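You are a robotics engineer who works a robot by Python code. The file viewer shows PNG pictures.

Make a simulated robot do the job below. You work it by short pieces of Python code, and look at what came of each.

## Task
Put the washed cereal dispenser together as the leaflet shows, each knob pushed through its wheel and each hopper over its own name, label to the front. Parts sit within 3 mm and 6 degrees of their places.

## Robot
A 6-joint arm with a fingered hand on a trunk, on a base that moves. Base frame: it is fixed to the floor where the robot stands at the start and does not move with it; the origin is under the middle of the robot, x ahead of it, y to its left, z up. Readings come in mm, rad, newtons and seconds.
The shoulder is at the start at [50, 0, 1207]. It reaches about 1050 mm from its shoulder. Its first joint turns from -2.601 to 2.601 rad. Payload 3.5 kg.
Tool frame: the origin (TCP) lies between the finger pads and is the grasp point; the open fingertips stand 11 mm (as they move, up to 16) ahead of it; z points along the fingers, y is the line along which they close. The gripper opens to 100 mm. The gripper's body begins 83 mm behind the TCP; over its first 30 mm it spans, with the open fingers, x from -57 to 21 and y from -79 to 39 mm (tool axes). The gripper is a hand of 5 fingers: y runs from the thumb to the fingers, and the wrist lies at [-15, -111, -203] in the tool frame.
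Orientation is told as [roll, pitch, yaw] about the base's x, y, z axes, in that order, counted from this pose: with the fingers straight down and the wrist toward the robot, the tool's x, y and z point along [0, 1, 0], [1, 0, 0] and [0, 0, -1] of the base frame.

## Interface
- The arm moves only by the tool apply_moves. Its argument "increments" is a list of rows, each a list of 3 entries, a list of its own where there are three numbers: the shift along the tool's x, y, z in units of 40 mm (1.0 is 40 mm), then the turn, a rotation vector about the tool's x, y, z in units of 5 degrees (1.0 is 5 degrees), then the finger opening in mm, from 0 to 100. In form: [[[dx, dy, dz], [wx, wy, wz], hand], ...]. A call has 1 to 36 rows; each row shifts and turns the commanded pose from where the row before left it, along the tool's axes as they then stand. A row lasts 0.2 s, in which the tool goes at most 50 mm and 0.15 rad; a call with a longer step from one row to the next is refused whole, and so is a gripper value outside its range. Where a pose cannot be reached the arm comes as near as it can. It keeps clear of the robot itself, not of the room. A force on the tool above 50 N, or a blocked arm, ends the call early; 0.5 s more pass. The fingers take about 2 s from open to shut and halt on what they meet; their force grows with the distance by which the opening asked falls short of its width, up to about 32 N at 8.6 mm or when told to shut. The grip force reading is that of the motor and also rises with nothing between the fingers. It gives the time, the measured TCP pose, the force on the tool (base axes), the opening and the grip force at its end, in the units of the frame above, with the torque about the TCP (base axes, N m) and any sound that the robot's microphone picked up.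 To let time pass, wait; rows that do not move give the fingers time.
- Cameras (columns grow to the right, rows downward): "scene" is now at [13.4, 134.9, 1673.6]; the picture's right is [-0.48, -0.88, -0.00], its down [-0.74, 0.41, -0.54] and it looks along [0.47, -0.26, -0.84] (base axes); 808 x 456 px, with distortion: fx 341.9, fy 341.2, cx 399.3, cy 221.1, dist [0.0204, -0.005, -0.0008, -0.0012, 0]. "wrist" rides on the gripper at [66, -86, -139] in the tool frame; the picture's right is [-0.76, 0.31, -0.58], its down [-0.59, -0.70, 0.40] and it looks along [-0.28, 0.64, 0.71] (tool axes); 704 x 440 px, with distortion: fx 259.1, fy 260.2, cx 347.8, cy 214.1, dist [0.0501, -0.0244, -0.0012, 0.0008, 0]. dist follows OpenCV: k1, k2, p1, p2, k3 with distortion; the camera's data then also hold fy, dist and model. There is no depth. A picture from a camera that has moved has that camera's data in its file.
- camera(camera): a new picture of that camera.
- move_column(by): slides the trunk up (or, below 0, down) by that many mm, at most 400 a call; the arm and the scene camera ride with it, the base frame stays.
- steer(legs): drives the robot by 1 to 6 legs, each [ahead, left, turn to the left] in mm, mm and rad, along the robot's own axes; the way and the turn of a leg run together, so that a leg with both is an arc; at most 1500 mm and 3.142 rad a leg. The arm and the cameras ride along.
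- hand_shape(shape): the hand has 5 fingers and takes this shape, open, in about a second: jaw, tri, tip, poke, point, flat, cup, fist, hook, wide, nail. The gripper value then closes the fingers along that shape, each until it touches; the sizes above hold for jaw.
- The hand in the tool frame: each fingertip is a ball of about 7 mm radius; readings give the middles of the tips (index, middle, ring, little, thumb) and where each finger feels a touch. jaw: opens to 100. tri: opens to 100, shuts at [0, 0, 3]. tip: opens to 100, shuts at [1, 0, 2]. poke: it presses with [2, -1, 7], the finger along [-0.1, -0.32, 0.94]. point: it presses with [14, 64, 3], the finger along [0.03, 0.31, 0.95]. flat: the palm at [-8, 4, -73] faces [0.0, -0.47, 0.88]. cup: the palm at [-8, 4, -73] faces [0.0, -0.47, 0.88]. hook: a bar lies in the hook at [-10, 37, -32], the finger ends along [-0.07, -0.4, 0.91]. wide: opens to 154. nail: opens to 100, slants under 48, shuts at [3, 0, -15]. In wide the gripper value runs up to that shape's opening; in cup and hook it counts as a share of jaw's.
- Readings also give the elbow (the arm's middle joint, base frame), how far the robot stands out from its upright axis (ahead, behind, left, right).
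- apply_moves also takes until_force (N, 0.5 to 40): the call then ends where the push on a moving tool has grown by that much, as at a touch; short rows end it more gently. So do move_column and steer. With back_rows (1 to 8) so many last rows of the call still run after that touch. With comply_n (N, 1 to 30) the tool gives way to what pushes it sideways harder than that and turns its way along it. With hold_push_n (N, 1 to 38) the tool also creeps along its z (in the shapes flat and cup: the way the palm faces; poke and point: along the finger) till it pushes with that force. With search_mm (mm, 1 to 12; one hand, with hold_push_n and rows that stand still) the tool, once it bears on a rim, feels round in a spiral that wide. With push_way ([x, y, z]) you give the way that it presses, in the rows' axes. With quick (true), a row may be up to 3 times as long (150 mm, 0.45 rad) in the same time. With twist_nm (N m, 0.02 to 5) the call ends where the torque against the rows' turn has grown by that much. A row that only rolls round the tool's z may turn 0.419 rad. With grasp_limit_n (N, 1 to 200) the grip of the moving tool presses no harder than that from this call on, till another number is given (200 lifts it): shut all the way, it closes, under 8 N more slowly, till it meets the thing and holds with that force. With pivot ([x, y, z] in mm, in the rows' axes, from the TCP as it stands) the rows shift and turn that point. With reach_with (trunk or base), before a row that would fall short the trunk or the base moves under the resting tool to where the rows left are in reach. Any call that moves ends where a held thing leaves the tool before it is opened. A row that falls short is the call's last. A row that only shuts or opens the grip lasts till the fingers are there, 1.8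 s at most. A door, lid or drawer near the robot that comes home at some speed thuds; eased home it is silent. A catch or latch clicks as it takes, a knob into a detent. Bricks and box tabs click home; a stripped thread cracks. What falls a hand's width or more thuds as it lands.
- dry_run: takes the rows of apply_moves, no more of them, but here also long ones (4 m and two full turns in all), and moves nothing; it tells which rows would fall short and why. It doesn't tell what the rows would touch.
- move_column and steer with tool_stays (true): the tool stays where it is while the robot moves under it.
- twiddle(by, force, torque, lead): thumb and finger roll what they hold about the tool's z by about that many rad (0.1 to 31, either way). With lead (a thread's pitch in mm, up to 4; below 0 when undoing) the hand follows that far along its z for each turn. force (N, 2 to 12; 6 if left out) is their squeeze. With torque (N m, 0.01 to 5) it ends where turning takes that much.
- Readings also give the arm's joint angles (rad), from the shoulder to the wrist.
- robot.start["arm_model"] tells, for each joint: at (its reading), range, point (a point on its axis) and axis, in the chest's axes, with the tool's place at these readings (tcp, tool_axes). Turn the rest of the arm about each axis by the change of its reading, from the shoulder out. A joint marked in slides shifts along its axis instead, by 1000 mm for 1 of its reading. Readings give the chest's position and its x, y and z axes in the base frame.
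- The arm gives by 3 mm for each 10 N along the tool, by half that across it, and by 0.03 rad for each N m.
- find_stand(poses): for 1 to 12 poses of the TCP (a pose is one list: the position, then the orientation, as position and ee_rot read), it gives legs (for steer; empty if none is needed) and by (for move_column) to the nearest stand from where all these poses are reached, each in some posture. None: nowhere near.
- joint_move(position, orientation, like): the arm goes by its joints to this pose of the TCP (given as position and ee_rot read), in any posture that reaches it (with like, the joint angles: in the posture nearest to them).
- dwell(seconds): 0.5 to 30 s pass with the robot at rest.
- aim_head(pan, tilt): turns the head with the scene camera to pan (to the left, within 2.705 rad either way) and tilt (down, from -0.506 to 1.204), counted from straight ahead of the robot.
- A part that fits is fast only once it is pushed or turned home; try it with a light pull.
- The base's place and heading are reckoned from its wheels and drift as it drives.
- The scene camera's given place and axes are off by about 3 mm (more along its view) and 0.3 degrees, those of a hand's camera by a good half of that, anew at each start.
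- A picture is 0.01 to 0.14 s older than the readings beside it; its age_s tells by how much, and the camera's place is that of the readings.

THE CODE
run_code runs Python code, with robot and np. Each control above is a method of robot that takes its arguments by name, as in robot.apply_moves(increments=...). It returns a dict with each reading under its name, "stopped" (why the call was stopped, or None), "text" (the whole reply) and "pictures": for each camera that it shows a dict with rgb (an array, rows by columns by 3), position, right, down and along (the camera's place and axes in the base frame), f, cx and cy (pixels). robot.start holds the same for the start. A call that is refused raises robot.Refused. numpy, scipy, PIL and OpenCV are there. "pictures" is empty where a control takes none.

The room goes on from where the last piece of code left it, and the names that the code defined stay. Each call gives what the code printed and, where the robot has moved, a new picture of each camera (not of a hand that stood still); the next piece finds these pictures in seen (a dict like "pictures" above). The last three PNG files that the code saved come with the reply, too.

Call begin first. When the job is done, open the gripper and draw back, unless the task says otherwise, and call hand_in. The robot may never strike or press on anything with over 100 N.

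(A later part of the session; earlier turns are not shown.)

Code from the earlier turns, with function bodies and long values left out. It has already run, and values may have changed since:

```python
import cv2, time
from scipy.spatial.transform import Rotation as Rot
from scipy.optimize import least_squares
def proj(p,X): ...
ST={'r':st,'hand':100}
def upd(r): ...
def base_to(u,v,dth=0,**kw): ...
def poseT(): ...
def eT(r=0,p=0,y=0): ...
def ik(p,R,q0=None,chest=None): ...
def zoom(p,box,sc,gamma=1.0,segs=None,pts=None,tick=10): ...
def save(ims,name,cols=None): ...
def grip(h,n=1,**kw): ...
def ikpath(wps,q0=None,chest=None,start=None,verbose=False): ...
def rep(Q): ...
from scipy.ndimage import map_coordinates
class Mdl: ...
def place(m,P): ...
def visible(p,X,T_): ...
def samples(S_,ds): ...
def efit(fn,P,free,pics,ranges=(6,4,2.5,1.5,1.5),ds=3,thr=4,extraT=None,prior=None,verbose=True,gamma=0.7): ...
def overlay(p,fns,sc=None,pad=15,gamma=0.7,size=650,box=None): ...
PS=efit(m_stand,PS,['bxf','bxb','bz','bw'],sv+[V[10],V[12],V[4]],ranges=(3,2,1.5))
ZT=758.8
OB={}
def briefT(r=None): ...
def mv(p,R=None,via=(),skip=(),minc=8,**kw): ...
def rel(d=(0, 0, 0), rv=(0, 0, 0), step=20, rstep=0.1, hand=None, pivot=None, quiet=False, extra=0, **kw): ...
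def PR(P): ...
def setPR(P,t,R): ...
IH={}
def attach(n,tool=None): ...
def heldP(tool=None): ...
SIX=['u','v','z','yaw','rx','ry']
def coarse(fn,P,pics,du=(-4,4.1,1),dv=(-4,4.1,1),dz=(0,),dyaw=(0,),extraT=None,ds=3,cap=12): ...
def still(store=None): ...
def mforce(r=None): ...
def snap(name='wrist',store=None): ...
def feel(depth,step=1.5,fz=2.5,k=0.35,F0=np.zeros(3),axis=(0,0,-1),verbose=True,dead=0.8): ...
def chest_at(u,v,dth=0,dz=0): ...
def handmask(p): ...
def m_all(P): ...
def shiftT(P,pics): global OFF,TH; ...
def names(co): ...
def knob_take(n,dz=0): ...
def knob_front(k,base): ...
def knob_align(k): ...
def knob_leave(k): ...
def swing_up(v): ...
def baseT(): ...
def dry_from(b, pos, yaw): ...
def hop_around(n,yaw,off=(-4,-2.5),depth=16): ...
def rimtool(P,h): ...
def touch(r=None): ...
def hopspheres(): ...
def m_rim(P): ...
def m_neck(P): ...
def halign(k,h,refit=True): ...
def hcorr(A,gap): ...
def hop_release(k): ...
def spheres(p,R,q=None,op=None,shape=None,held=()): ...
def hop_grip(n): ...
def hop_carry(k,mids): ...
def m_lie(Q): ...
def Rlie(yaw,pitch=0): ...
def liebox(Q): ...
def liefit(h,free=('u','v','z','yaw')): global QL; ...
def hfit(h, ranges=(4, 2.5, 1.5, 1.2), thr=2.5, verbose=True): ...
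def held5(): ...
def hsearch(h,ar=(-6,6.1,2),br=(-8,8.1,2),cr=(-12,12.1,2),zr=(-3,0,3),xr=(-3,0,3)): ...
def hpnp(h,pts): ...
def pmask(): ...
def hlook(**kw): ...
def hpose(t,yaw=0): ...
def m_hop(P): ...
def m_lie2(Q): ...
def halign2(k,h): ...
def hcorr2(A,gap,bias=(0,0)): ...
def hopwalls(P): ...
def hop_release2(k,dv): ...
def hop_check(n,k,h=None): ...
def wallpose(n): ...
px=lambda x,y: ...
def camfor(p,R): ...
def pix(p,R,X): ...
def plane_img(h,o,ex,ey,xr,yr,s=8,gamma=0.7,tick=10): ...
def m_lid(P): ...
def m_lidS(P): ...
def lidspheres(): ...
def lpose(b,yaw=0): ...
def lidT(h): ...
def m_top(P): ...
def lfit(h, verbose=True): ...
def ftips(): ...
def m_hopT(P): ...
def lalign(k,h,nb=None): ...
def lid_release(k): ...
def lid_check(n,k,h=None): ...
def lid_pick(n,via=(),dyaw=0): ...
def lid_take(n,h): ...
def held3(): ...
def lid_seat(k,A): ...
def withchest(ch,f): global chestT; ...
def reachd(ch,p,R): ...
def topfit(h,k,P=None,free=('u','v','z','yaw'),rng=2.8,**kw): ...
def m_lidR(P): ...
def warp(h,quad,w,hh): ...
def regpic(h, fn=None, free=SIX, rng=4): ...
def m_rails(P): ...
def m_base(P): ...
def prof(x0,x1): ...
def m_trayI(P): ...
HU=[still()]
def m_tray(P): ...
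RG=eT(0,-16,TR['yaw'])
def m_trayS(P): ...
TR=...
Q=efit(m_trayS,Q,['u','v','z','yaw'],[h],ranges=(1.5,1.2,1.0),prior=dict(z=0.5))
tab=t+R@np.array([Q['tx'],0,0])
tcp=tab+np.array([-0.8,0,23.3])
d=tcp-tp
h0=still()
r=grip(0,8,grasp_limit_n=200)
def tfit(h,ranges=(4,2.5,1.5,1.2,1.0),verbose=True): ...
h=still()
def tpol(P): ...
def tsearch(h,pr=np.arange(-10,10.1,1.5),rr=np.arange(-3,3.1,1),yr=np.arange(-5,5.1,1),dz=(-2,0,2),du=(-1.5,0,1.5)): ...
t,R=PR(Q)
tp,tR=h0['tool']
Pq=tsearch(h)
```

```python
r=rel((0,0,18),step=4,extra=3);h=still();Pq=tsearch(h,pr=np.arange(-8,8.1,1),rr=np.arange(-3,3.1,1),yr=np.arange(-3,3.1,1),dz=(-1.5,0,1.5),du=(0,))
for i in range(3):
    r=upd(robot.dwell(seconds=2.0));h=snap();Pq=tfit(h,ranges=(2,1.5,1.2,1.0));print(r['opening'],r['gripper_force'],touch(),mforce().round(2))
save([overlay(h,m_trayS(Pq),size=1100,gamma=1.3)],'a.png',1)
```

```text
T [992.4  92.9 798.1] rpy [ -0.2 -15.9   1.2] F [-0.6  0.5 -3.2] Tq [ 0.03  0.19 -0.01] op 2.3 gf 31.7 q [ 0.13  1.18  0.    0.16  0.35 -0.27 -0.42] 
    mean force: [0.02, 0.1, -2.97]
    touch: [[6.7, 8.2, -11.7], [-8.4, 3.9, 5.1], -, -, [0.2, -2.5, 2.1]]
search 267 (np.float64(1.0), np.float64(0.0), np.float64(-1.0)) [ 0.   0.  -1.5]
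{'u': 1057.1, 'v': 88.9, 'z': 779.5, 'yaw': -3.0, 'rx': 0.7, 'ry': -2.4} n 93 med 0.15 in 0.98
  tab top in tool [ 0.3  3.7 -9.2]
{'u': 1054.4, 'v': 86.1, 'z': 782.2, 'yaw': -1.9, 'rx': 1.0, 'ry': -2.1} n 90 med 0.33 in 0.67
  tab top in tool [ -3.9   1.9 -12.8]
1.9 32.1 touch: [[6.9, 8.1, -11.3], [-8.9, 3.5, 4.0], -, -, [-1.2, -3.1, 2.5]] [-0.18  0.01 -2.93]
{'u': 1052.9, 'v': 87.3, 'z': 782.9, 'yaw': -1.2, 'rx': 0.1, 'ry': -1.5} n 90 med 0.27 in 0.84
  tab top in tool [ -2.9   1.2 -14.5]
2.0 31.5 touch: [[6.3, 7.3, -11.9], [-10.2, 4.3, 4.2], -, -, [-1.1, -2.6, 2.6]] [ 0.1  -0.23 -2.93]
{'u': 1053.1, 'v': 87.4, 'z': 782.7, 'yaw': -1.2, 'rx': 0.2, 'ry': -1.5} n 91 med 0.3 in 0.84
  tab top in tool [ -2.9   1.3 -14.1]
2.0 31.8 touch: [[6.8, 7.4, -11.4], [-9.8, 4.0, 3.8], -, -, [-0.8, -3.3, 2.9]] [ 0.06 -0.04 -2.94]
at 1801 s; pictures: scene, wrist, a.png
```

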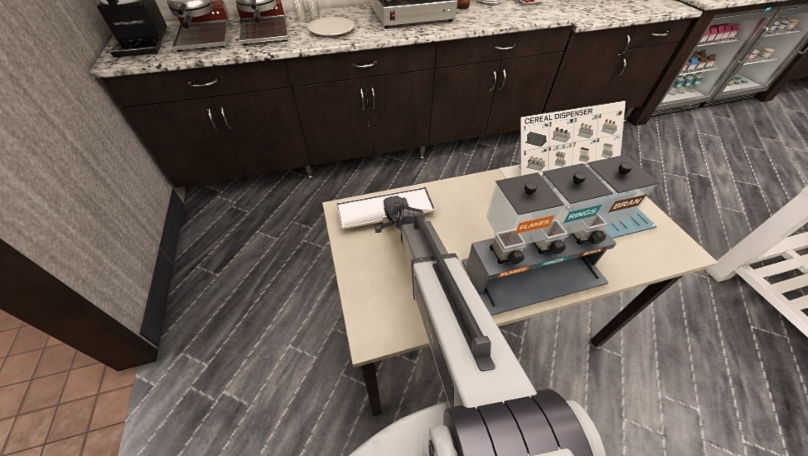

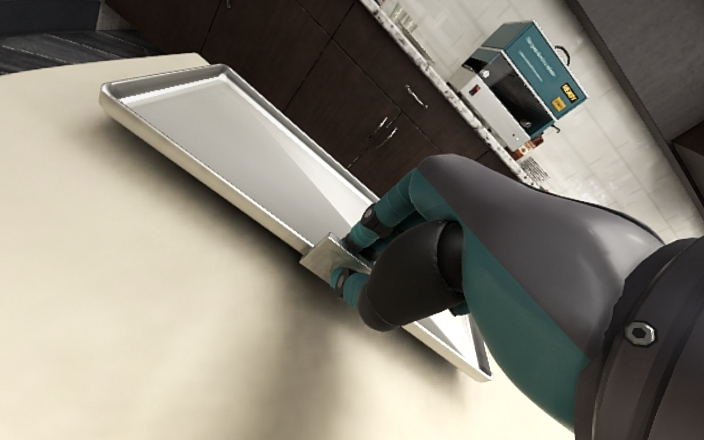

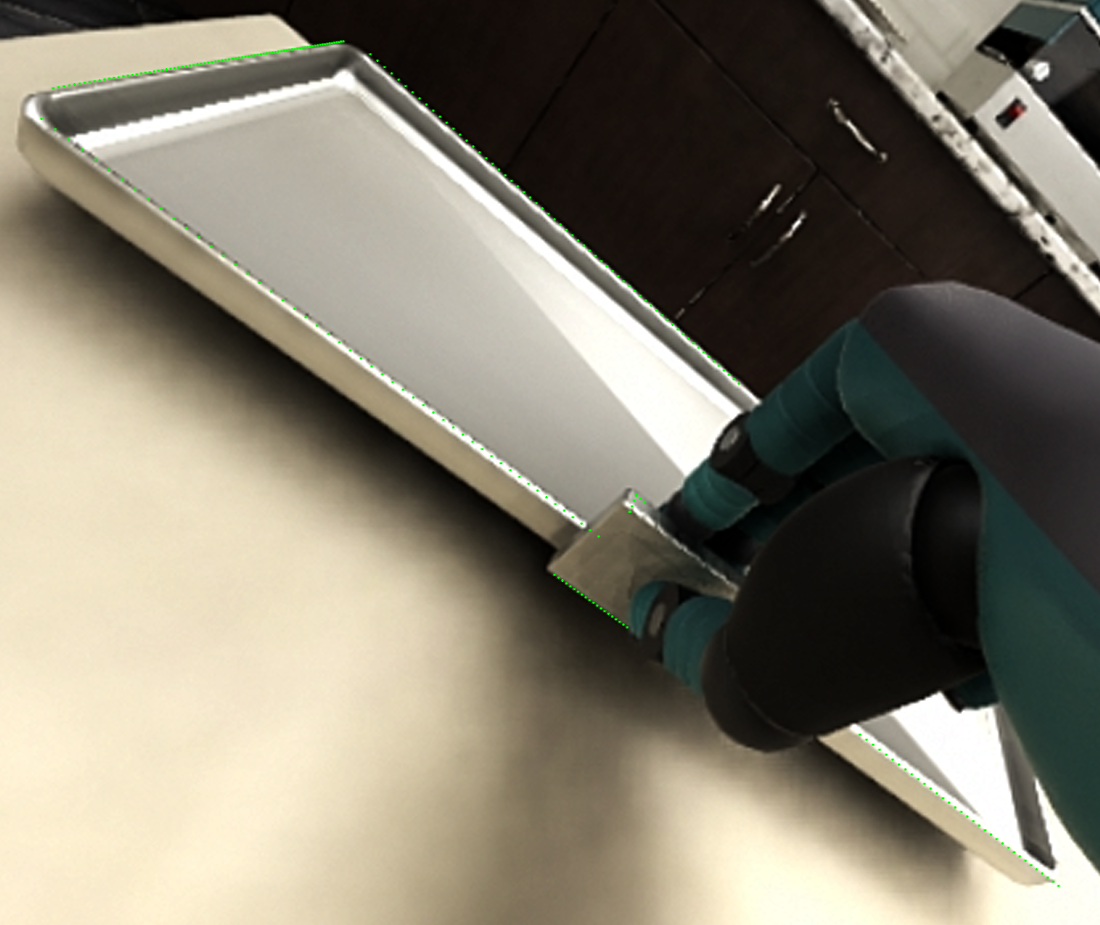

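```python
TABT=np.array([0.3,3.6,-9.5])
def tedges(P):
    hr=P['hr'];a_,b_,w=P['a'],P['b'],P['w'];x0,x1,tw,th=P['tx']-3,P['tx']+3,P['tw'],P['th']
    E=[(((-b_,-a_+9,hr),(-b_,a_-9,hr)),(1,0,1)),(((b_-w,-a_+9,hr),(b_-w,a_-9,hr)),(1,0,1)),(((-b_+9,-(a_-w),hr),(b_-9,-(a_-w),hr)),(0,-1,1)),(((-b_+9,a_-w,hr),(b_-9,a_-w,hr)),(0,1,1)),(((x0,-tw,th),(x0,tw,th)),(1,0,1))]
    S0=np.array([e[0] for e in E],float);si,tt=samples(S0,3);X0=S0[si,0]+(S0[si,1]-S0[si,0])*tt[:,None];N0=np.array([e[1] for e in E],float)[si];D0=S0[si,1]-S0[si,0];D0/=np.linalg.norm(D0,axis=1,keepdims=True)
    keep=~((si==0)&(np.abs(X0[:,1])<45));return X0[keep],N0[keep],D0[keep],si[keep]
def polfit(h,P,prior,ranges=(3,2,1.5,1.2),extraT=None,verbose=True):
    X0,N0,D0,si=tedges(P);t,R=PR(P);c=np.array([P['tx'],0,32.]);g=cv2.GaussianBlur((255*(h['rgb']/255.)**0.8).astype('f4').mean(2),(0,0),0.6);T_=np.zeros((1,3,3))+1e4 if extraT is None else extraT
    def pose(x): Rn=Rot.from_rotvec(np.radians(x[3:])).as_matrix()@R;return t+R@c+x[:3]-Rn@c,Rn
    x=np.zeros(6)
    for rg in ranges:
        t1,R1=pose(x);X=X0@R1.T+t1;ok,uv=visible(h,X,T_);tg=proj(h,X+D0@R1.T*0.5)-uv;tg/=np.linalg.norm(tg,axis=1,keepdims=True);nn=np.c_[-tg[:,1],tg[:,0]];nn*=np.sign(((proj(h,X+N0@R1.T*0.5)-uv)*nn).sum(1))[:,None]
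        o=np.arange(-rg-1,rg+1.01,0.25);pr=0
        for k in (-1,0,1):
            Q_=uv[:,None]+nn[:,None]*o[None,:,None]+tg[:,None]*k;pr=pr+map_coordinates(g,[Q_[...,1],Q_[...,0]],order=1,mode='nearest')/3
        gr=pr[:,4:]-pr[:,:-4];oo=o[2:-2];pk=np.zeros_like(gr,bool);pk[:,1:-1]=(gr[:,1:-1]>=gr[:,:-2])&(gr[:,1:-1]>gr[:,2:])
        sc=np.where(pk&(gr>4),np.sqrt(np.abs(gr))*np.exp(-0.5*(oo/(0.8*rg))**2),0);k=sc.argmax(1);good=ok&(sc.max(1)>0);f=(uv+nn*oo[k][:,None])[good];n_=nn[good]
        def res(y):
            t2,R2=pose(y);return np.r_[((proj(h,X0[good]@R2.T+t2)-f)*n_).sum(1),prior(t2+R2@c,R2)]
        sol=least_squares(res,x,loss='cauchy',f_scale=max(0.4,rg/4));x=sol.x
    t1,R1=pose(x);P=setPR(P,t1,R1);r=sol.fun[:good.sum()]
    if verbose: print('tray',{k:round(float(P[k]),1) for k in SIX},'n',np.bincount(si[good],minlength=5),'med',round(float(np.median(np.abs(r))),2))
    return P
def tfit(h,ranges=(3,2,1.5,1.2),verbose=True,extraT=None):
    tp,tR=h['tool'];P=heldP(h['tool']);t,R=PR(P);c=np.array([P['tx'],0,32.]);P=setPR(P,tp+tR@TABT-R@c,R)
    P=polfit(h,P,lambda q,R_:(tR.T@(q-tp)-TABT)*0.5,ranges,extraT,verbose);t,R=PR(P);IH.update(t=tR.T@(t-tp),R=tR.T@R)
    if verbose: print('  tab top in tool',(IH['t']+IH['R']@c).round(1))
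    return P
tp,tR=h['tool'];IH['R']=tR.T@PR(dict(Pq,yaw=-2.5,rx=0.5,ry=-2.2))[1]
Pq=tfit(h);save([overlay(h,m_trayS(Pq),size=1100,gamma=1.3)],'a.png',1)
```

```text
tray {'u': 1059.4, 'v': 91.5, 'z': 777.1, 'yaw': -1.0, 'rx': 0.6, 'ry': -1.4} n [17 22  0 29  2] med 0.32
  tab top in tool [ 0.6  6.1 -7.2]
at 1801 s; pictures: a.png
```

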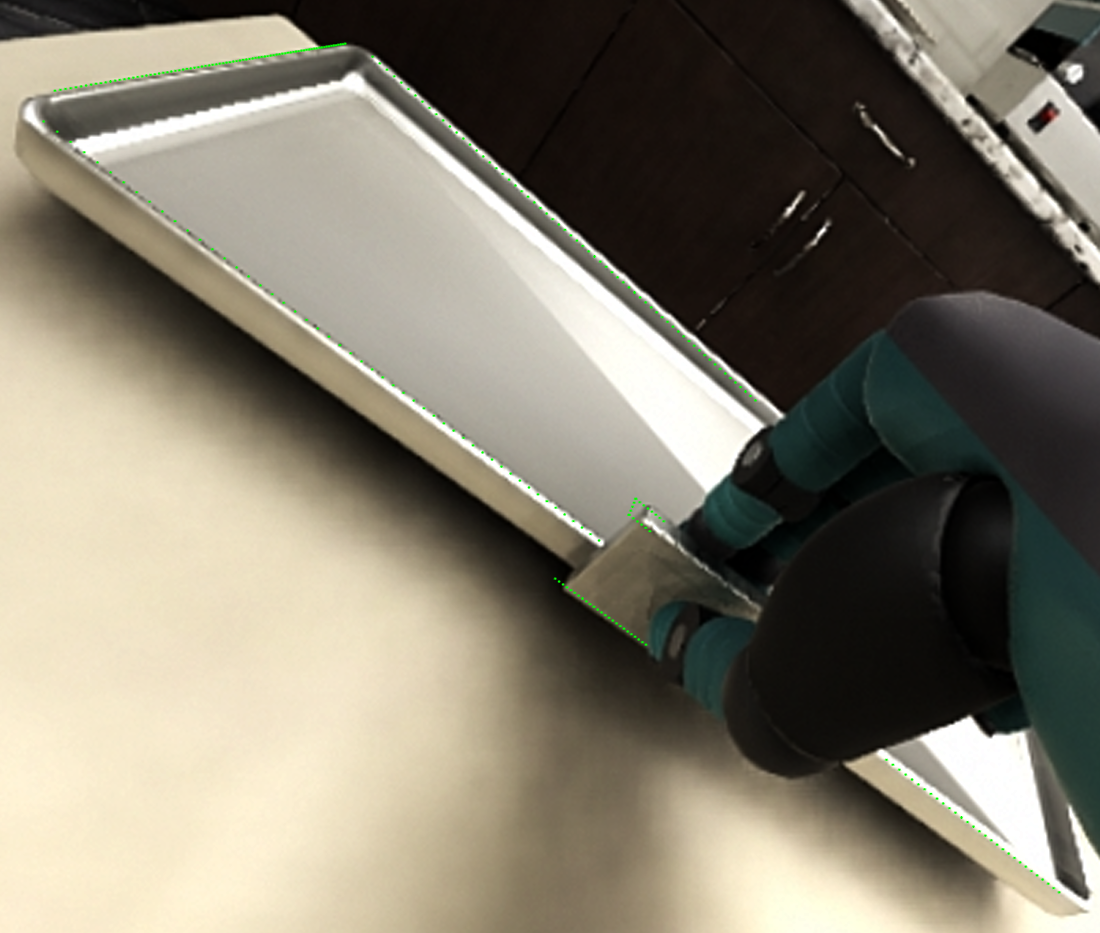

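```python
TM=np.full((440,704),255,np.uint8);cv2.fillPoly(TM,[np.int32([(342,238),(362,208),(385,187),(420,160),(450,153),(520,180),(620,208),(665,240),(704,235),(704,440),(575,440),(500,380),(474,340),(466,317),(450,318),(430,312),(395,328),(368,332),(352,308),(330,292),(328,270),(345,264),(372,272)])],0);TM=cv2.erode(TM,np.ones((5,5),np.uint8))
h['mask']=TM;tp,tR=h['tool'];IH['R']=tR.T@PR(dict(Pq,yaw=-2.8,rx=0.6,ry=-2.3))[1]
Pq=tfit(h,ranges=(2,1.5,1.2));save([overlay(h,m_trayS(Pq),size=1100,gamma=1.3)],'a.png',1)
for base,dz in (((-200,128),0),((-200,128),-100),((-220,128),-120)):
    ch=chest_at(*base,dz=dz);st=(np.array([600,125,800.]),RG);q0=ik(st[0],RG,None,ch)
    Q_=ikpath([((505,125,820),RG),((505,-293.5,820),RG),((597,-293.5,815),RG),((597,-293.5,795),RG),((540,-293.5,860),RG)],q0=q0,chest=ch,start=st);print(base,dz);rep(Q_)
```

```text
tray {'u': 1057.2, 'v': 88.9, 'z': 778.6, 'yaw': -0.5, 'rx': 1.1, 'ry': -0.9} n [20 16  1 28  9] med 0.26
  tab top in tool [-2.7  4.7 -9.8]
(-200, 128) 0
end [ 0.7   1.31  0.    0.23  0.89 -0.75 -1.22] min [ 0.04  1.15  0.    0.06  0.21 -0.75 -1.33] max [ 0.73  1.31  0.    0.29  0.96 -0.23 -0.24] ok True
(-200, 128) -100
end [ 0.7   1.45  0.    0.21  0.79 -0.84 -1.08] min [ 0.04  1.33  0.    0.03  0.13 -0.84 -1.17] max [ 0.73  1.45  0.    0.27  0.85 -0.41 -0.16] ok True
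(-220, 128) -120
end [ 0.68  1.48  0.    0.22  0.76 -0.85 -1.03] min [ 0.04  1.37  0.    0.04  0.11 -0.85 -1.12] max [ 0.71  1.48  0.    0.28  0.82 -0.45 -0.14] ok True
at 1801 s; pictures: a.png
```

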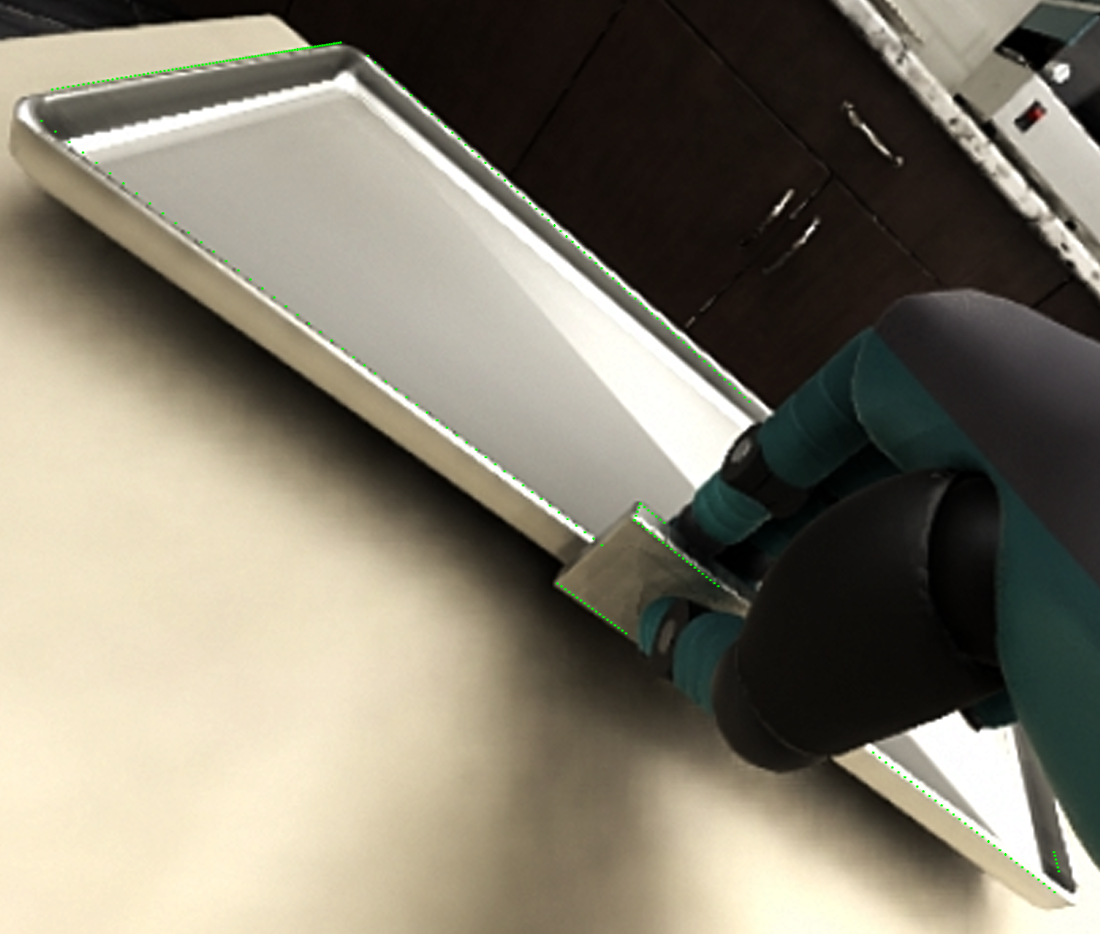

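```python
def heldt():
    r=ST['r'];t=touch(r)
    if t.count('[')-1<3 or r['gripper_force']<25 or r['stopped']: briefT();raise RuntimeError('hold? %s'%t)
rel((0,32,2),(0,0,1.0),step=6,quiet=True);heldt()
b=baseT();base_to(b[0]-190,b[1]);heldt();briefT();print(touch())
h=still();save([h['rgb']],'a.png',1)
```

```text
base [  6.57 125.1    0.  ] 0.14279765060347382 None
T [805.8 103.  798.7] rpy [ -0.1 -15.9   0.9] F [ 0.1  0.2 -3.4] Tq [ 0.01  0.22 -0.03] op 2.0 gf 32.0 q [ 0.08  1.18  0.    0.16  0.27 -0.26 -0.32] 
    touch: [[7.3, 7.1, -12.6], [-9.9, 3.9, 3.8], -, -, [-2.5, -3.5, 3.2]]
touch: [[7.3, 7.1, -12.6], [-9.9, 3.9, 3.8], -, -, [-2.5, -3.5, 3.2]]
at 1805 s; pictures: scene, wrist, a.png
```

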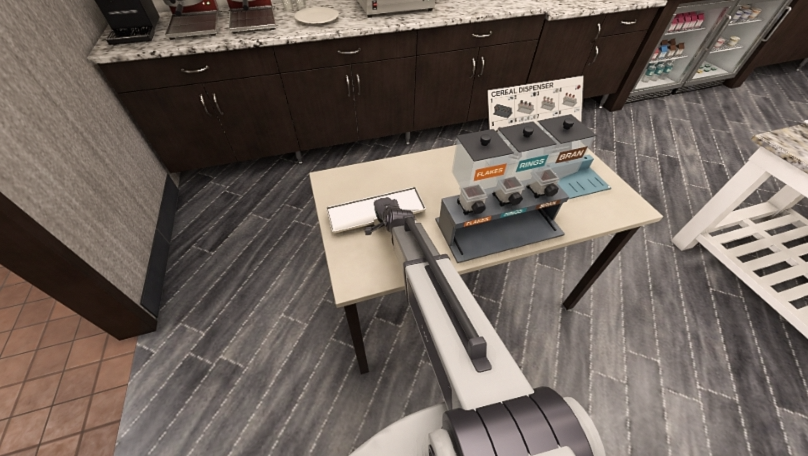

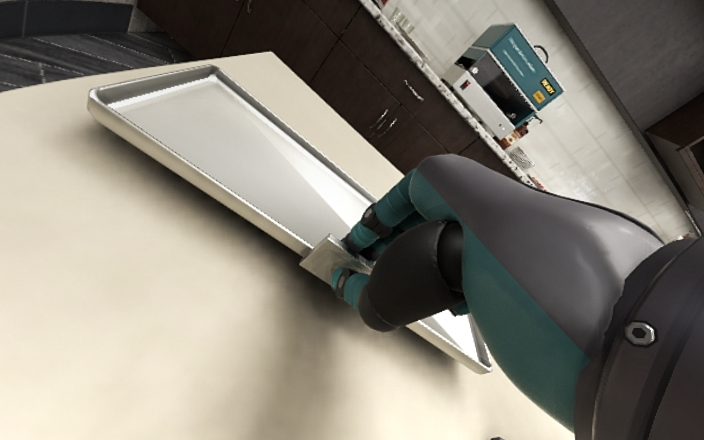

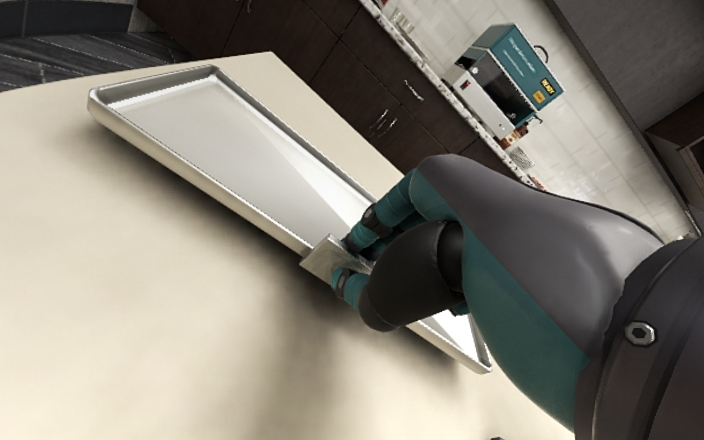

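```python
rel((0,22,0),step=5,quiet=True);heldt()
b=baseT();base_to(-195,b[1],until_force=8);heldt();briefT();print(touch())
h=still()
```

```text
base [-191.97  129.67    0.  ] 0.3719807686558033 None
T [602.2 124.2 799.3] rpy [ -0.1 -16.    0.8] F [ 0.1 -0.4 -3.5] Tq [0.04 0.17 0.01] op 0.9 gf 32.2 q [ 0.04  1.17  0.    0.15  0.16 -0.25 -0.19] 
    touch: [[8.6, 8.3, -9.7], [-8.0, 2.0, 3.3], -, -, [1.5, -3.0, 2.1]]
touch: [[8.6, 8.3, -9.7], [-8.0, 2.0, 3.3], -, -, [1.5, -3.0, 2.1]]
at 1812 s; pictures: scene, wrist
```

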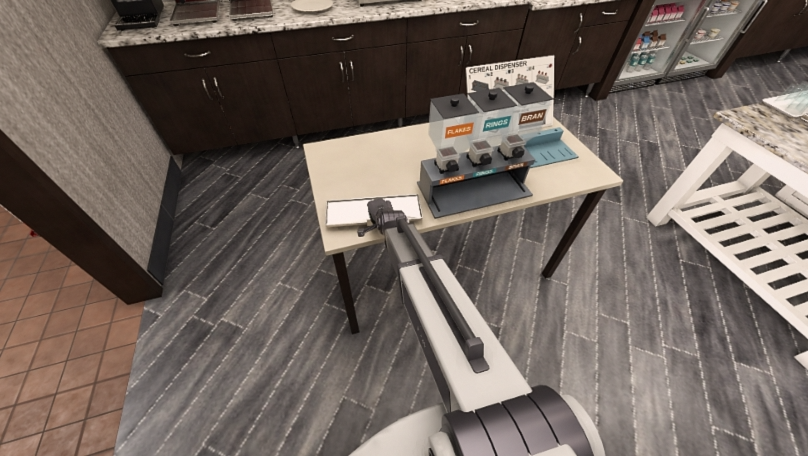

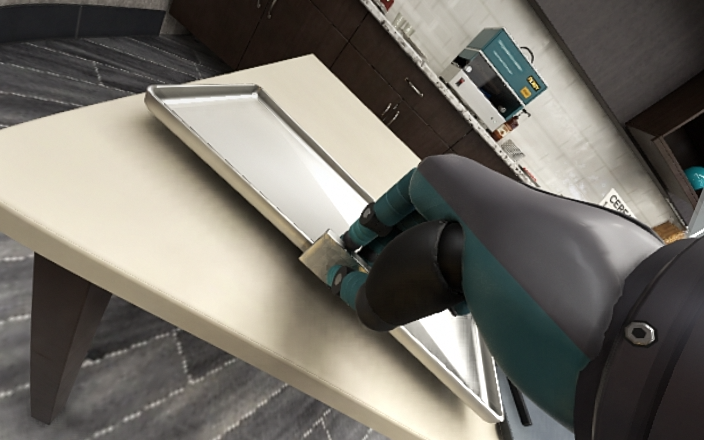

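```python
hs=snap('scene');P=coarse(m_all,PS,[hs],(-16,16.1,1.5),(-16,16.1,1.5),dyaw=(-1,0,1));P=efit(m_all,P,['u','v','yaw'],[hs],ranges=(2.5,1.5,1.2));shiftT(P,[hs,h]);print(baseT());briefT()
h['mask']=TM
def tpnp(h,pts):
    P=heldP(h['tool']);tp,tR=h['tool'];c=np.array([P['tx'],0,32.]);X0=np.array([p_[0] for p_ in pts],float);uv=np.array([p_[1] for p_ in pts],float);R=PR(P)[1]
    def pose(x): Rn=Rot.from_rotvec(np.radians(x[3:])).as_matrix()@R;return tp+tR@(TABT+x[:3])-Rn@c,Rn
    sol=least_squares(lambda x:np.r_[(proj(h,X0@pose(x)[1].T+pose(x)[0])-uv).ravel(),x[:3]*0.7],np.zeros(6));t,Rn=pose(sol.x);IH.update(t=tR.T@(t-tp),R=tR.T@Rn);P=heldP(h['tool'])
    print(sol.fun.round(1),{k:round(float(P[k]),1) for k in SIX});return P
Pq=tpnp(h,[((-57.5,167.5,13),(147,88)),((57.5,167.5,13),(260,85)),((-57.5,-167.5,13),(501,421)),((-66,25,32),(328,231))])
save([overlay(h,m_trayS(Pq),size=1100,gamma=1.3),overlay(hs,m_trayS(Pq),size=700,gamma=1.3)],'a.png',1)
```

```text
{'u': 688.9, 'v': -292.0, 'yaw': -0.1} n 1145 med 0.33 in 0.68
[-195.34  126.8 ]
T [598.9 122.6 799.3] rpy [ -0.1 -16.    0.9] F [-1.  -0.7 -3. ] Tq [0.03 0.19 0.  ] op 0.5 gf 32.1 q [ 0.04  1.17  0.    0.15  0.16 -0.25 -0.19] 
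    mean force: [0.25, -0.24, -2.79]
    touch: [[9.2, 8.8, -9.7], [-8.4, 1.9, 3.1], -, -, [1.6, -2.6, 2.7]]
[ 1.9 -1.6 -1.4  0.2  1.1 -0.8 -2.   2.1 -0.4 -0.2 -0.1] {'u': 662.2, 'v': 107.7, 'z': 777.7, 'yaw': -11.7, 'rx': -0.6, 'ry': -0.6}
at 1812 s; pictures: none, as the robot has not moved
```

```python
rel((35,0,0),(0,0,10),step=4,rstep=0.02,quiet=True);heldt();print(touch())
r=rel((0,0,-12),step=3,until_force=2.0,extra=3,quiet=True);print(r['stopped'],mforce().round(1))
print(feel(14,step=1,fz=2.3,F0=np.array([0,0,-2.95]),dead=3))
h=still();print(touch())
```

```text
touch: [[8.4, 9.0, -10.2], [-9.0, 2.0, 3.6], -, -, [0.5, -2.7, 2.9]]
None [-0.1 -0.2 -3. ]
1 [634.6 121.2 786.1] F [-0.1 -0.2  0.1] Tq [0.03 0.14 0.  ] op 0.4 
2 [634.1 122.6 785.6] F [ 0.  -0.   0.1] Tq [ 0.06  0.19 -0.01] op 0.0 
3 [635.5 122.2 784.6] F [ 0.1 -0.3  0.5] Tq [ 0.08  0.16 -0.02] op 0.0 
4 [634.8 120.9 781.9] F [ 0.1 -0.2  0.5] Tq [0.05 0.19 0.01] op 0.0 
5 [634.1 122.4 781.7] F [-0.  -0.1  0.6] Tq [0.07 0.19 0.01] op 0.0 
6 [634.1 122.4 781.7] F [-0.3  0.1  0.9] Tq [0.1  0.22 0.04] op 0.0 
7 [633.4 120.9 781.2] F [0.1 0.7 4.1] Tq [0.04 0.16 0.02] op 0.0 
(7, False)
touch: [[9.7, 7.2, -10.9], [-9.6, 4.0, 2.4], -, -, [-0.4, -2.6, 2.7]]
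at 1824 s; pictures: scene, wrist
```

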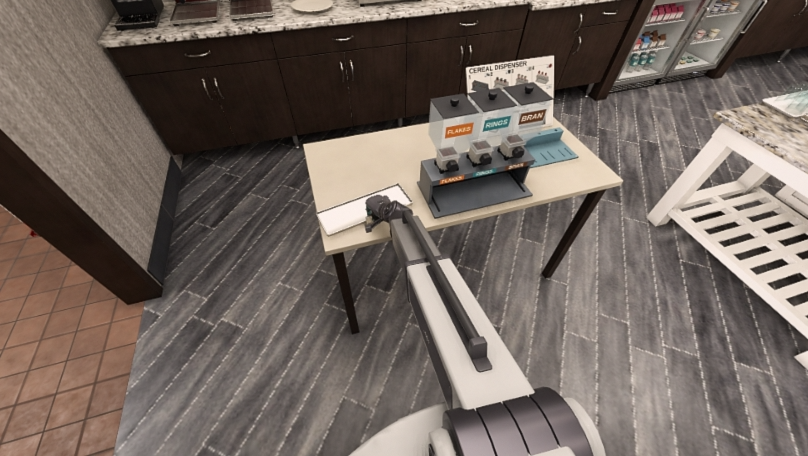

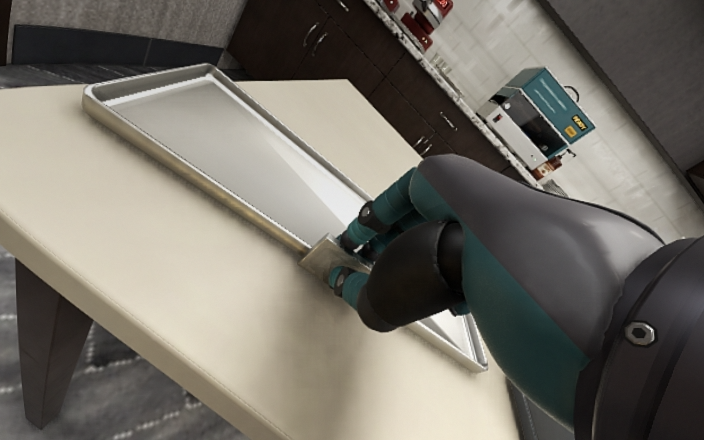

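```python
r=grip(16,5);print(r['opening'],touch(),mforce().round(1))
h=still();h['mask']=TM
Q=dict(TR,u=695,v=134,z=ZT,yaw=11,rx=0,ry=0);Q=coarse(m_trayS,Q,[h],(-6,6.1,0.7),(-6,6.1,0.7),dyaw=(-3,-2,-1,0,1,2,3));Q=efit(m_trayS,Q,['u','v','yaw'],[h],ranges=(1.5,1.2,1.0))
print(h['tool'][0].round(1),(PR(Q)[0]+PR(Q)[1]@np.array([-63,0,0])).round(1));briefT()
save([overlay(h,m_trayS(Q),size=1100,gamma=1.3)],'a.png',1)
```

```text
17.6 no touch [-0.2 -0.2 -0.1]
{'u': 694.4, 'v': 136.0, 'yaw': 10.8} n 94 med 0.14 in 0.88
[633.7 121.9 780.7] [632.5 124.2 758.8]
T [633.6 121.3 781.3] rpy [  0.  -16.2  10.8] F [-0.4  0.1 -0.8] Tq [ 0.01  0.04 -0.02] op 17.6 gf 0.0 q [ 0.08  1.17  0.    0.2   0.7  -0.34 -0.83] 
    mean force: [-0.05, -0.69, 0.0]
at 1827 s; pictures: scene, wrist, a.png
```

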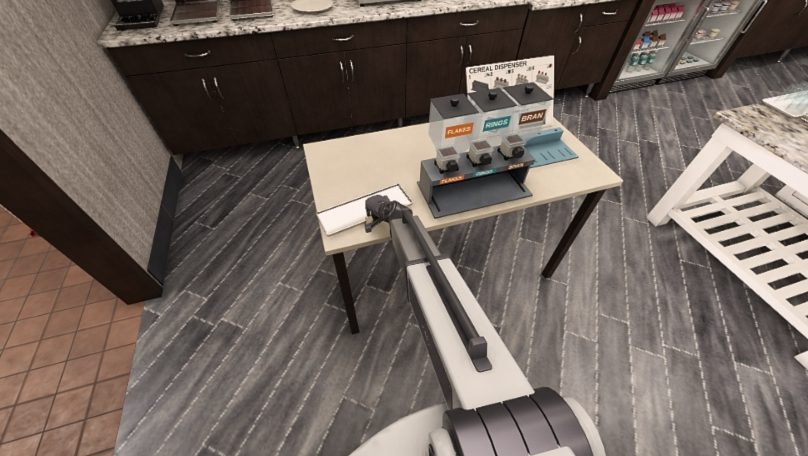

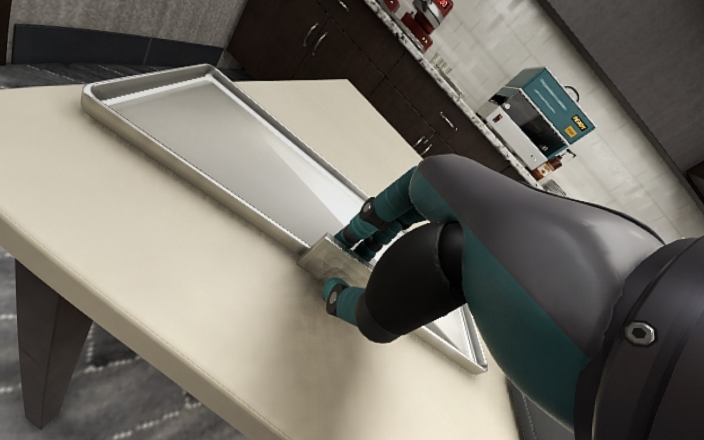

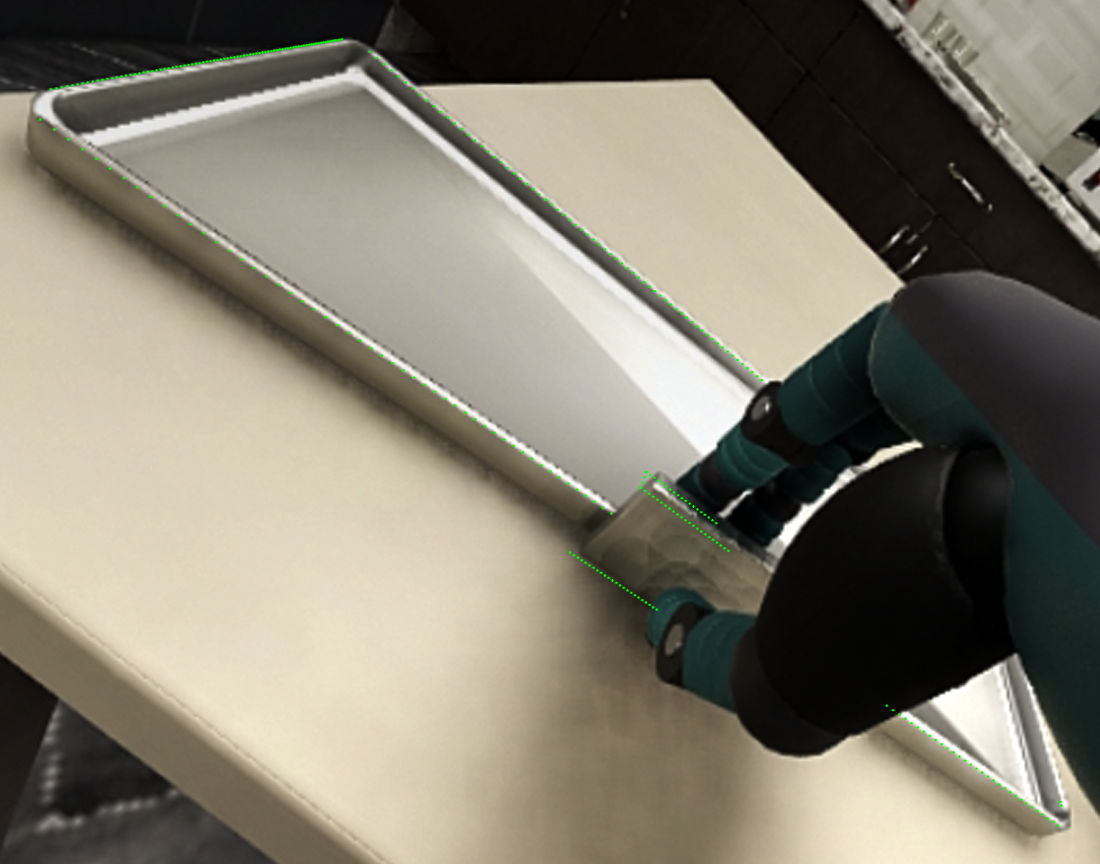

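```python
href=h;OB['tray']=(m_trayS,dict(Q,v=Q['v']-1.8));attach('tray',h['tool']);REF=dict(t=IH['t'].copy(),R=IH['R'].copy())
def track(h,ref=None):
    ref=ref or href;out=[]
    for (x,y),s in (((95,98),14),((210,72),12),((478,362),10)):
        g0=cv2.cvtColor(ref['rgb'],cv2.COLOR_RGB2GRAY);g1=cv2.cvtColor(h['rgb'],cv2.COLOR_RGB2GRAY);T_=g0[y-s:y+s,x-s:x+s];x0,y0=max(0,x-70),max(0,y-60)
        m=cv2.matchTemplate(g1[y0:y+60,x0:x+70],T_,cv2.TM_CCOEFF_NORMED);k=np.unravel_index(m.argmax(),m.shape);out.append((int(k[1]+x0+s-x),int(k[0]+y0+s-y),round(float(m.max()),2)))
    return out
r=grip(0.7,10);print(r['opening'],r['gripper_force'],touch(),ftips())
r=upd(robot.dwell(seconds=1));print(r['opening'],r['gripper_force'],touch(),track(snap()))
r=rel((0,0,14),step=3,extra=3);h=snap();print(track(h))
```

```text
4.8 31.8 touch: [[8.0, 4.7, -0.4], [-7.4, 4.1, 4.4], -, -, [1.1, -2.2, 3.6]] fingertips: [[8.6, 9.2, 1.7], [-7.3, 8.3, 4.5], [-23.4, -20.4, -53.5], [-31.5, -16.6, -62.3], [1.2, -6.4, 1.1]]
4.8 31.7 touch: [[7.6, 4.7, 0.2], [-8.4, 4.2, 4.0], -, -, [0.6, -1.8, 3.4]] [(10, -3, 0.94), (7, 1, 0.96), (1, 3, 0.96)]
T [634.3 121.3 792.7] rpy [ -0.1 -15.8  10.9] F [-0.1 -1.2 -2.2] Tq [-0.01  0.16 -0.04] op 4.9 gf 31.6 q [ 0.08  1.19  0.    0.2   0.65 -0.36 -0.79] 
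    mean force: [0.26, 0.37, -2.77]
    touch: [[10.2, 6.6, -1.9], [-8.1, 3.9, 3.7], -, -, [1.2, -2.0, 3.4]]
[(18, 2, 0.82), (9, 12, 0.91), (5, 8, 0.55)]
at 1833 s; pictures: scene, wrist
```

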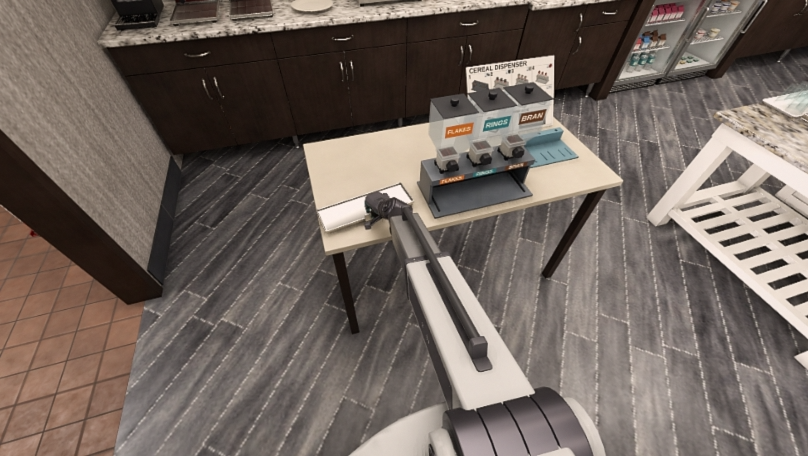

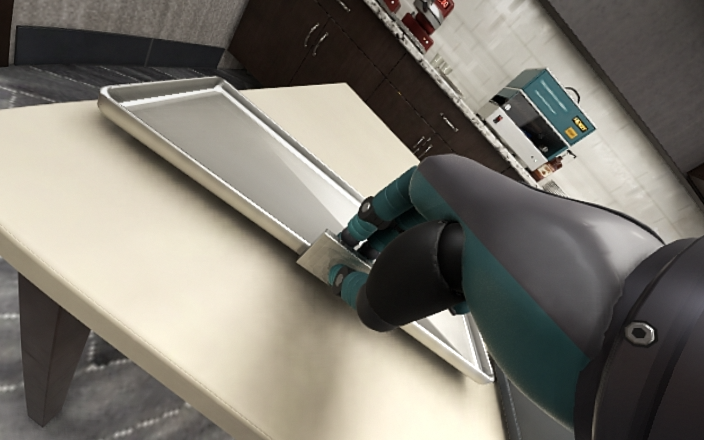

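```python
def setdown(zmax=20):
    print(feel(zmax,step=1.5,fz=2.6,F0=np.array([0,0,-2.95]),dead=3,verbose=False),poseT()[0].round(1),mforce().round(1))
    r=grip(16,5);h=still();h['mask']=TM;return h
def rest_fit(h,Q,rng=6,dy=6):
    Q=dict(Q,z=ZT,rx=0,ry=0);tp,tR=h['tool'];c=np.array([Q['tx'],0,0]);best=None
    Q=coarse(m_trayS,Q,[h],(-rng,rng+.1,0.7),(-rng,rng+.1,0.7),dyaw=tuple(np.arange(-dy,dy+.1,1)));return efit(m_trayS,Q,['u','v','yaw'],[h],ranges=(1.5,1.2,1.0))
h=setdown();Q=rest_fit(h,Q,dy=4);t,R=PR(Q);tab=t+R@np.array([-63,0,0]);tp,tR=h['tool'];print(tab.round(1),tp.round(1))
d=tab+np.array([0,-1.5,20.5])-tp;print(d.round(1),Q['yaw'])
save([overlay(h,m_trayS(Q),size=900,gamma=1.3)],'a.png',1)
```

```text
(15.0, False) [633.4 121.9 782.5] [1.7 0.6 2.2]
{'u': 695.4, 'v': 135.9, 'yaw': 8.7} n 99 med 0.18 in 0.84
[633.2 126.3 758.8] [634.7 122.6 781.2]
[-1.5  2.2 -1.9] 8.73638182038911
at 1848 s; pictures: scene, wrist, a.png
```

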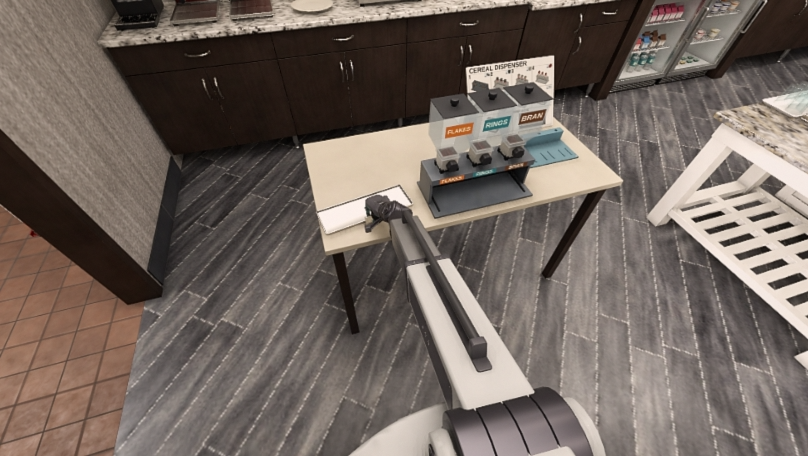

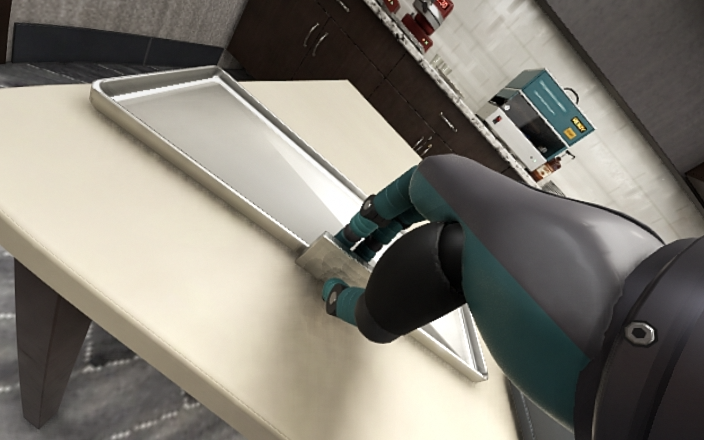

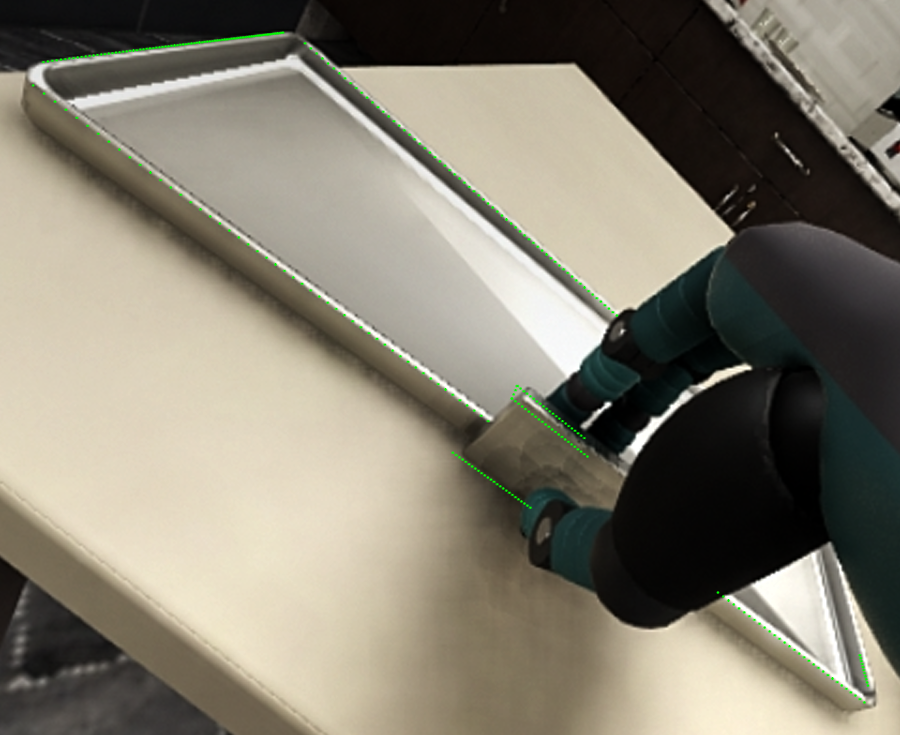

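```python
mv(poseT()[0]+np.array([-1,1.5,-1.7]),eT(0,-18,8.7),quiet=True,minc=-50,step=3);h=still();href=h;print(touch(),mforce().round(1),h['tool'][0].round(1))
OB['tray']=(m_trayS,dict(Q,v=Q['v']-1.8));attach('tray',h['tool'])
r=grip(1.6,10);print(r['opening'],r['gripper_force'],touch(),ftips())
r=upd(robot.dwell(seconds=1));print(r['opening'],r['gripper_force'],touch(),track(snap()))
```

```text
no touch [ 0.2 -0.2  0. ] [632.3 123.6 777.1]
5.6 32.6 touch: [[6.5, 9.1, -13.0], [-10.0, 5.3, 4.4], -, -, [0.0, -2.0, 2.8]] fingertips: [[5.4, 9.8, 3.2], [-10.0, 8.2, 2.7], [-22.9, -19.1, -54.6], [-32.7, -17.1, -62.3], [-0.2, -7.2, 1.2]]
5.6 32.0 touch: [[7.4, 8.5, -13.7], [-10.5, 4.8, 4.0], -, -, [-0.6, -1.8, 2.9]] [(3, 1, 0.98), (2, 1, 0.97), (0, 1, 0.99)]
at 1853 s; pictures: scene, wrist
```

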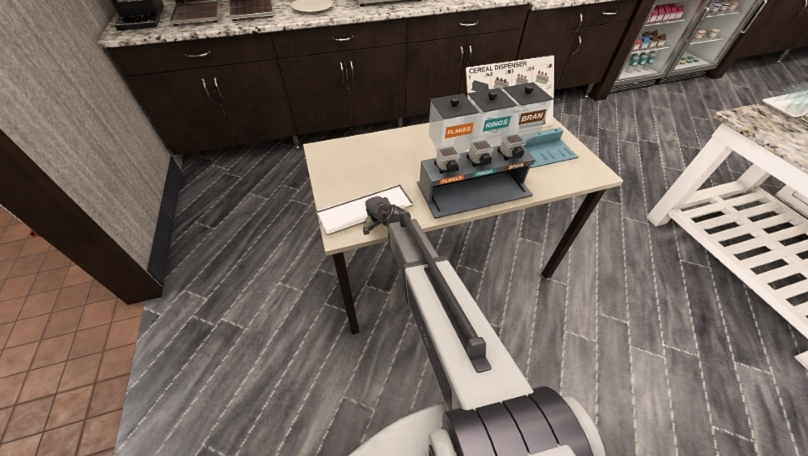

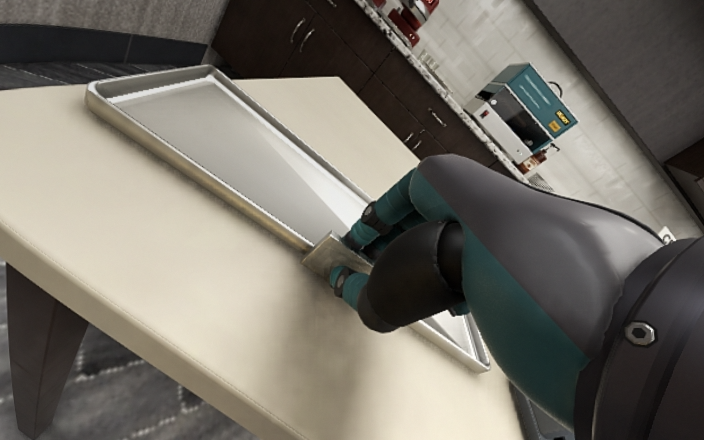

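```python
r=rel((0,0,20),step=3,extra=3);print(track(snap()))
for d,rv in (((0,-10,0),(0,0,-8.7)),((60,0,0),0),((-60,0,0),0),((0,15,10),0),((0,-15,0),0)):
    r=rel(d,rv if rv else (0,0,0),step=5,rstep=0.02,extra=3,quiet=True);heldt();print(d,touch(),mforce().round(1),track(snap()))
```

```text
T [635.6 123.4 796.7] rpy [  0.4 -17.6   8.4] F [ 0.5 -0.4 -2.4] Tq [-0.04  0.18  0.03] op 5.5 gf 32.1 q [ 0.07  1.18  0.    0.19  0.65 -0.3  -0.75] 
    mean force: [0.33, -0.24, -2.82]
    touch: [[7.1, 8.4, -13.4], [-9.9, 5.4, 4.3], -, -, [0.5, -1.5, 3.3]]
[(10, -4, 0.74), (7, -1, 0.98), (-2, 6, 0.77)]
(0, -10, 0) touch: [[7.8, 7.1, -13.2], [-9.4, 5.1, 4.0], -, -, [-0.9, -3.1, 3.2]] [-0.   0.1 -3.2] [(-19, 5, 0.71), (-13, -8, 0.95), (-6, -12, 0.75)]
(60, 0, 0) touch: [[10.0, 8.6, -12.4], [-9.4, 6.2, 4.6], -, -, [0.8, -3.2, 3.1]] [ 0.   0.  -2.9] [(-48, 11, 0.71), (-37, -8, 0.93), (-14, -29, 0.66)]
(-60, 0, 0) touch: [[10.1, 7.8, -13.3], [-9.7, 3.1, 1.5], -, -, [3.4, -3.1, 3.4]] [-0.4 -0.4 -3. ] [(11, -19, 0.64), (14, -13, 0.92), (-8, 13, 0.71)]
(0, 15, 10) touch: [[2.0, -0.5, -6.4], [-11.0, 8.0, 2.4], -, -, [-10.9, 0.2, 0.0]] [ 0.3  0.5 -2.7] [(-11, 3, 0.35), (-36, -10, 0.73), (60, -34, 0.42)]
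(0, -15, 0) touch: [[6.5, 4.1, -7.9], [-10.5, 6.9, 2.4], -, -, [-7.0, -0.4, 0.9]] [ 0.   0.  -2.8] [(-23, 19, 0.49), (-40, -13, 0.74), (60, -33, 0.43)]
at 1867 s; pictures: scene, wrist
```

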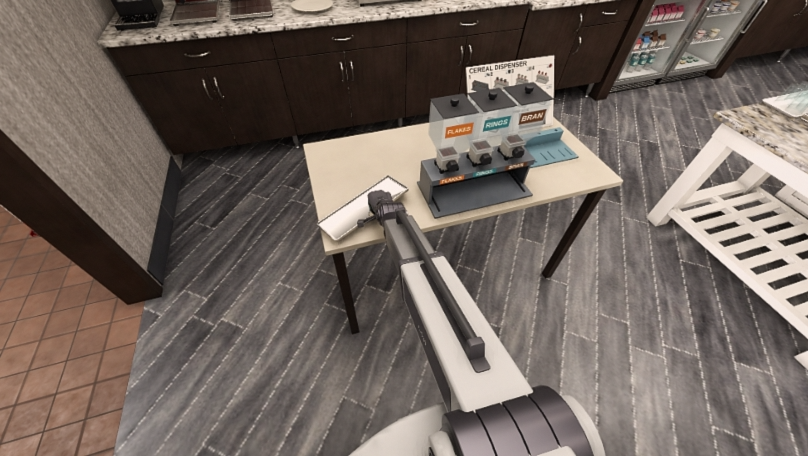

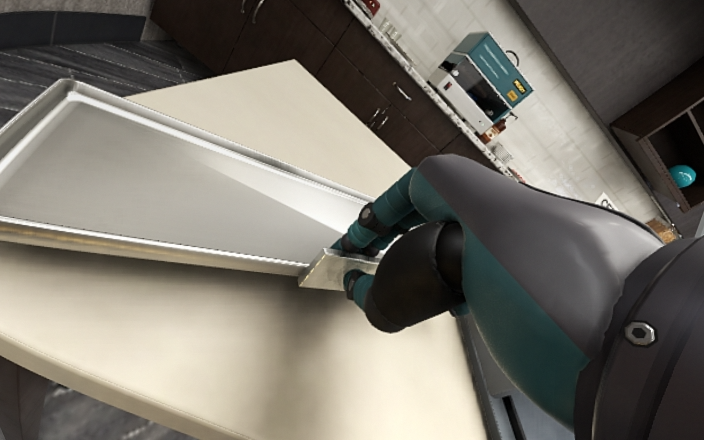

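```python
r=rel((6,-4,-20),step=4,until_force=2.5,quiet=True);print(r['stopped'],touch())
h=setdown(16);hs=snap('scene')
save([zoom(hs,(290,150,450,270),6,1.0,tick=0)],'a.png',1)
```

```text
None touch: [[12.1, 6.0, -2.9], [-9.1, 3.9, 1.8], -, -, [1.1, -2.0, 2.8]]
(1.5, False) [640.1 111.3 785.6] [ 0.2  0.3 -0.9]
at 1877 s; pictures: scene, wrist, a.png
```

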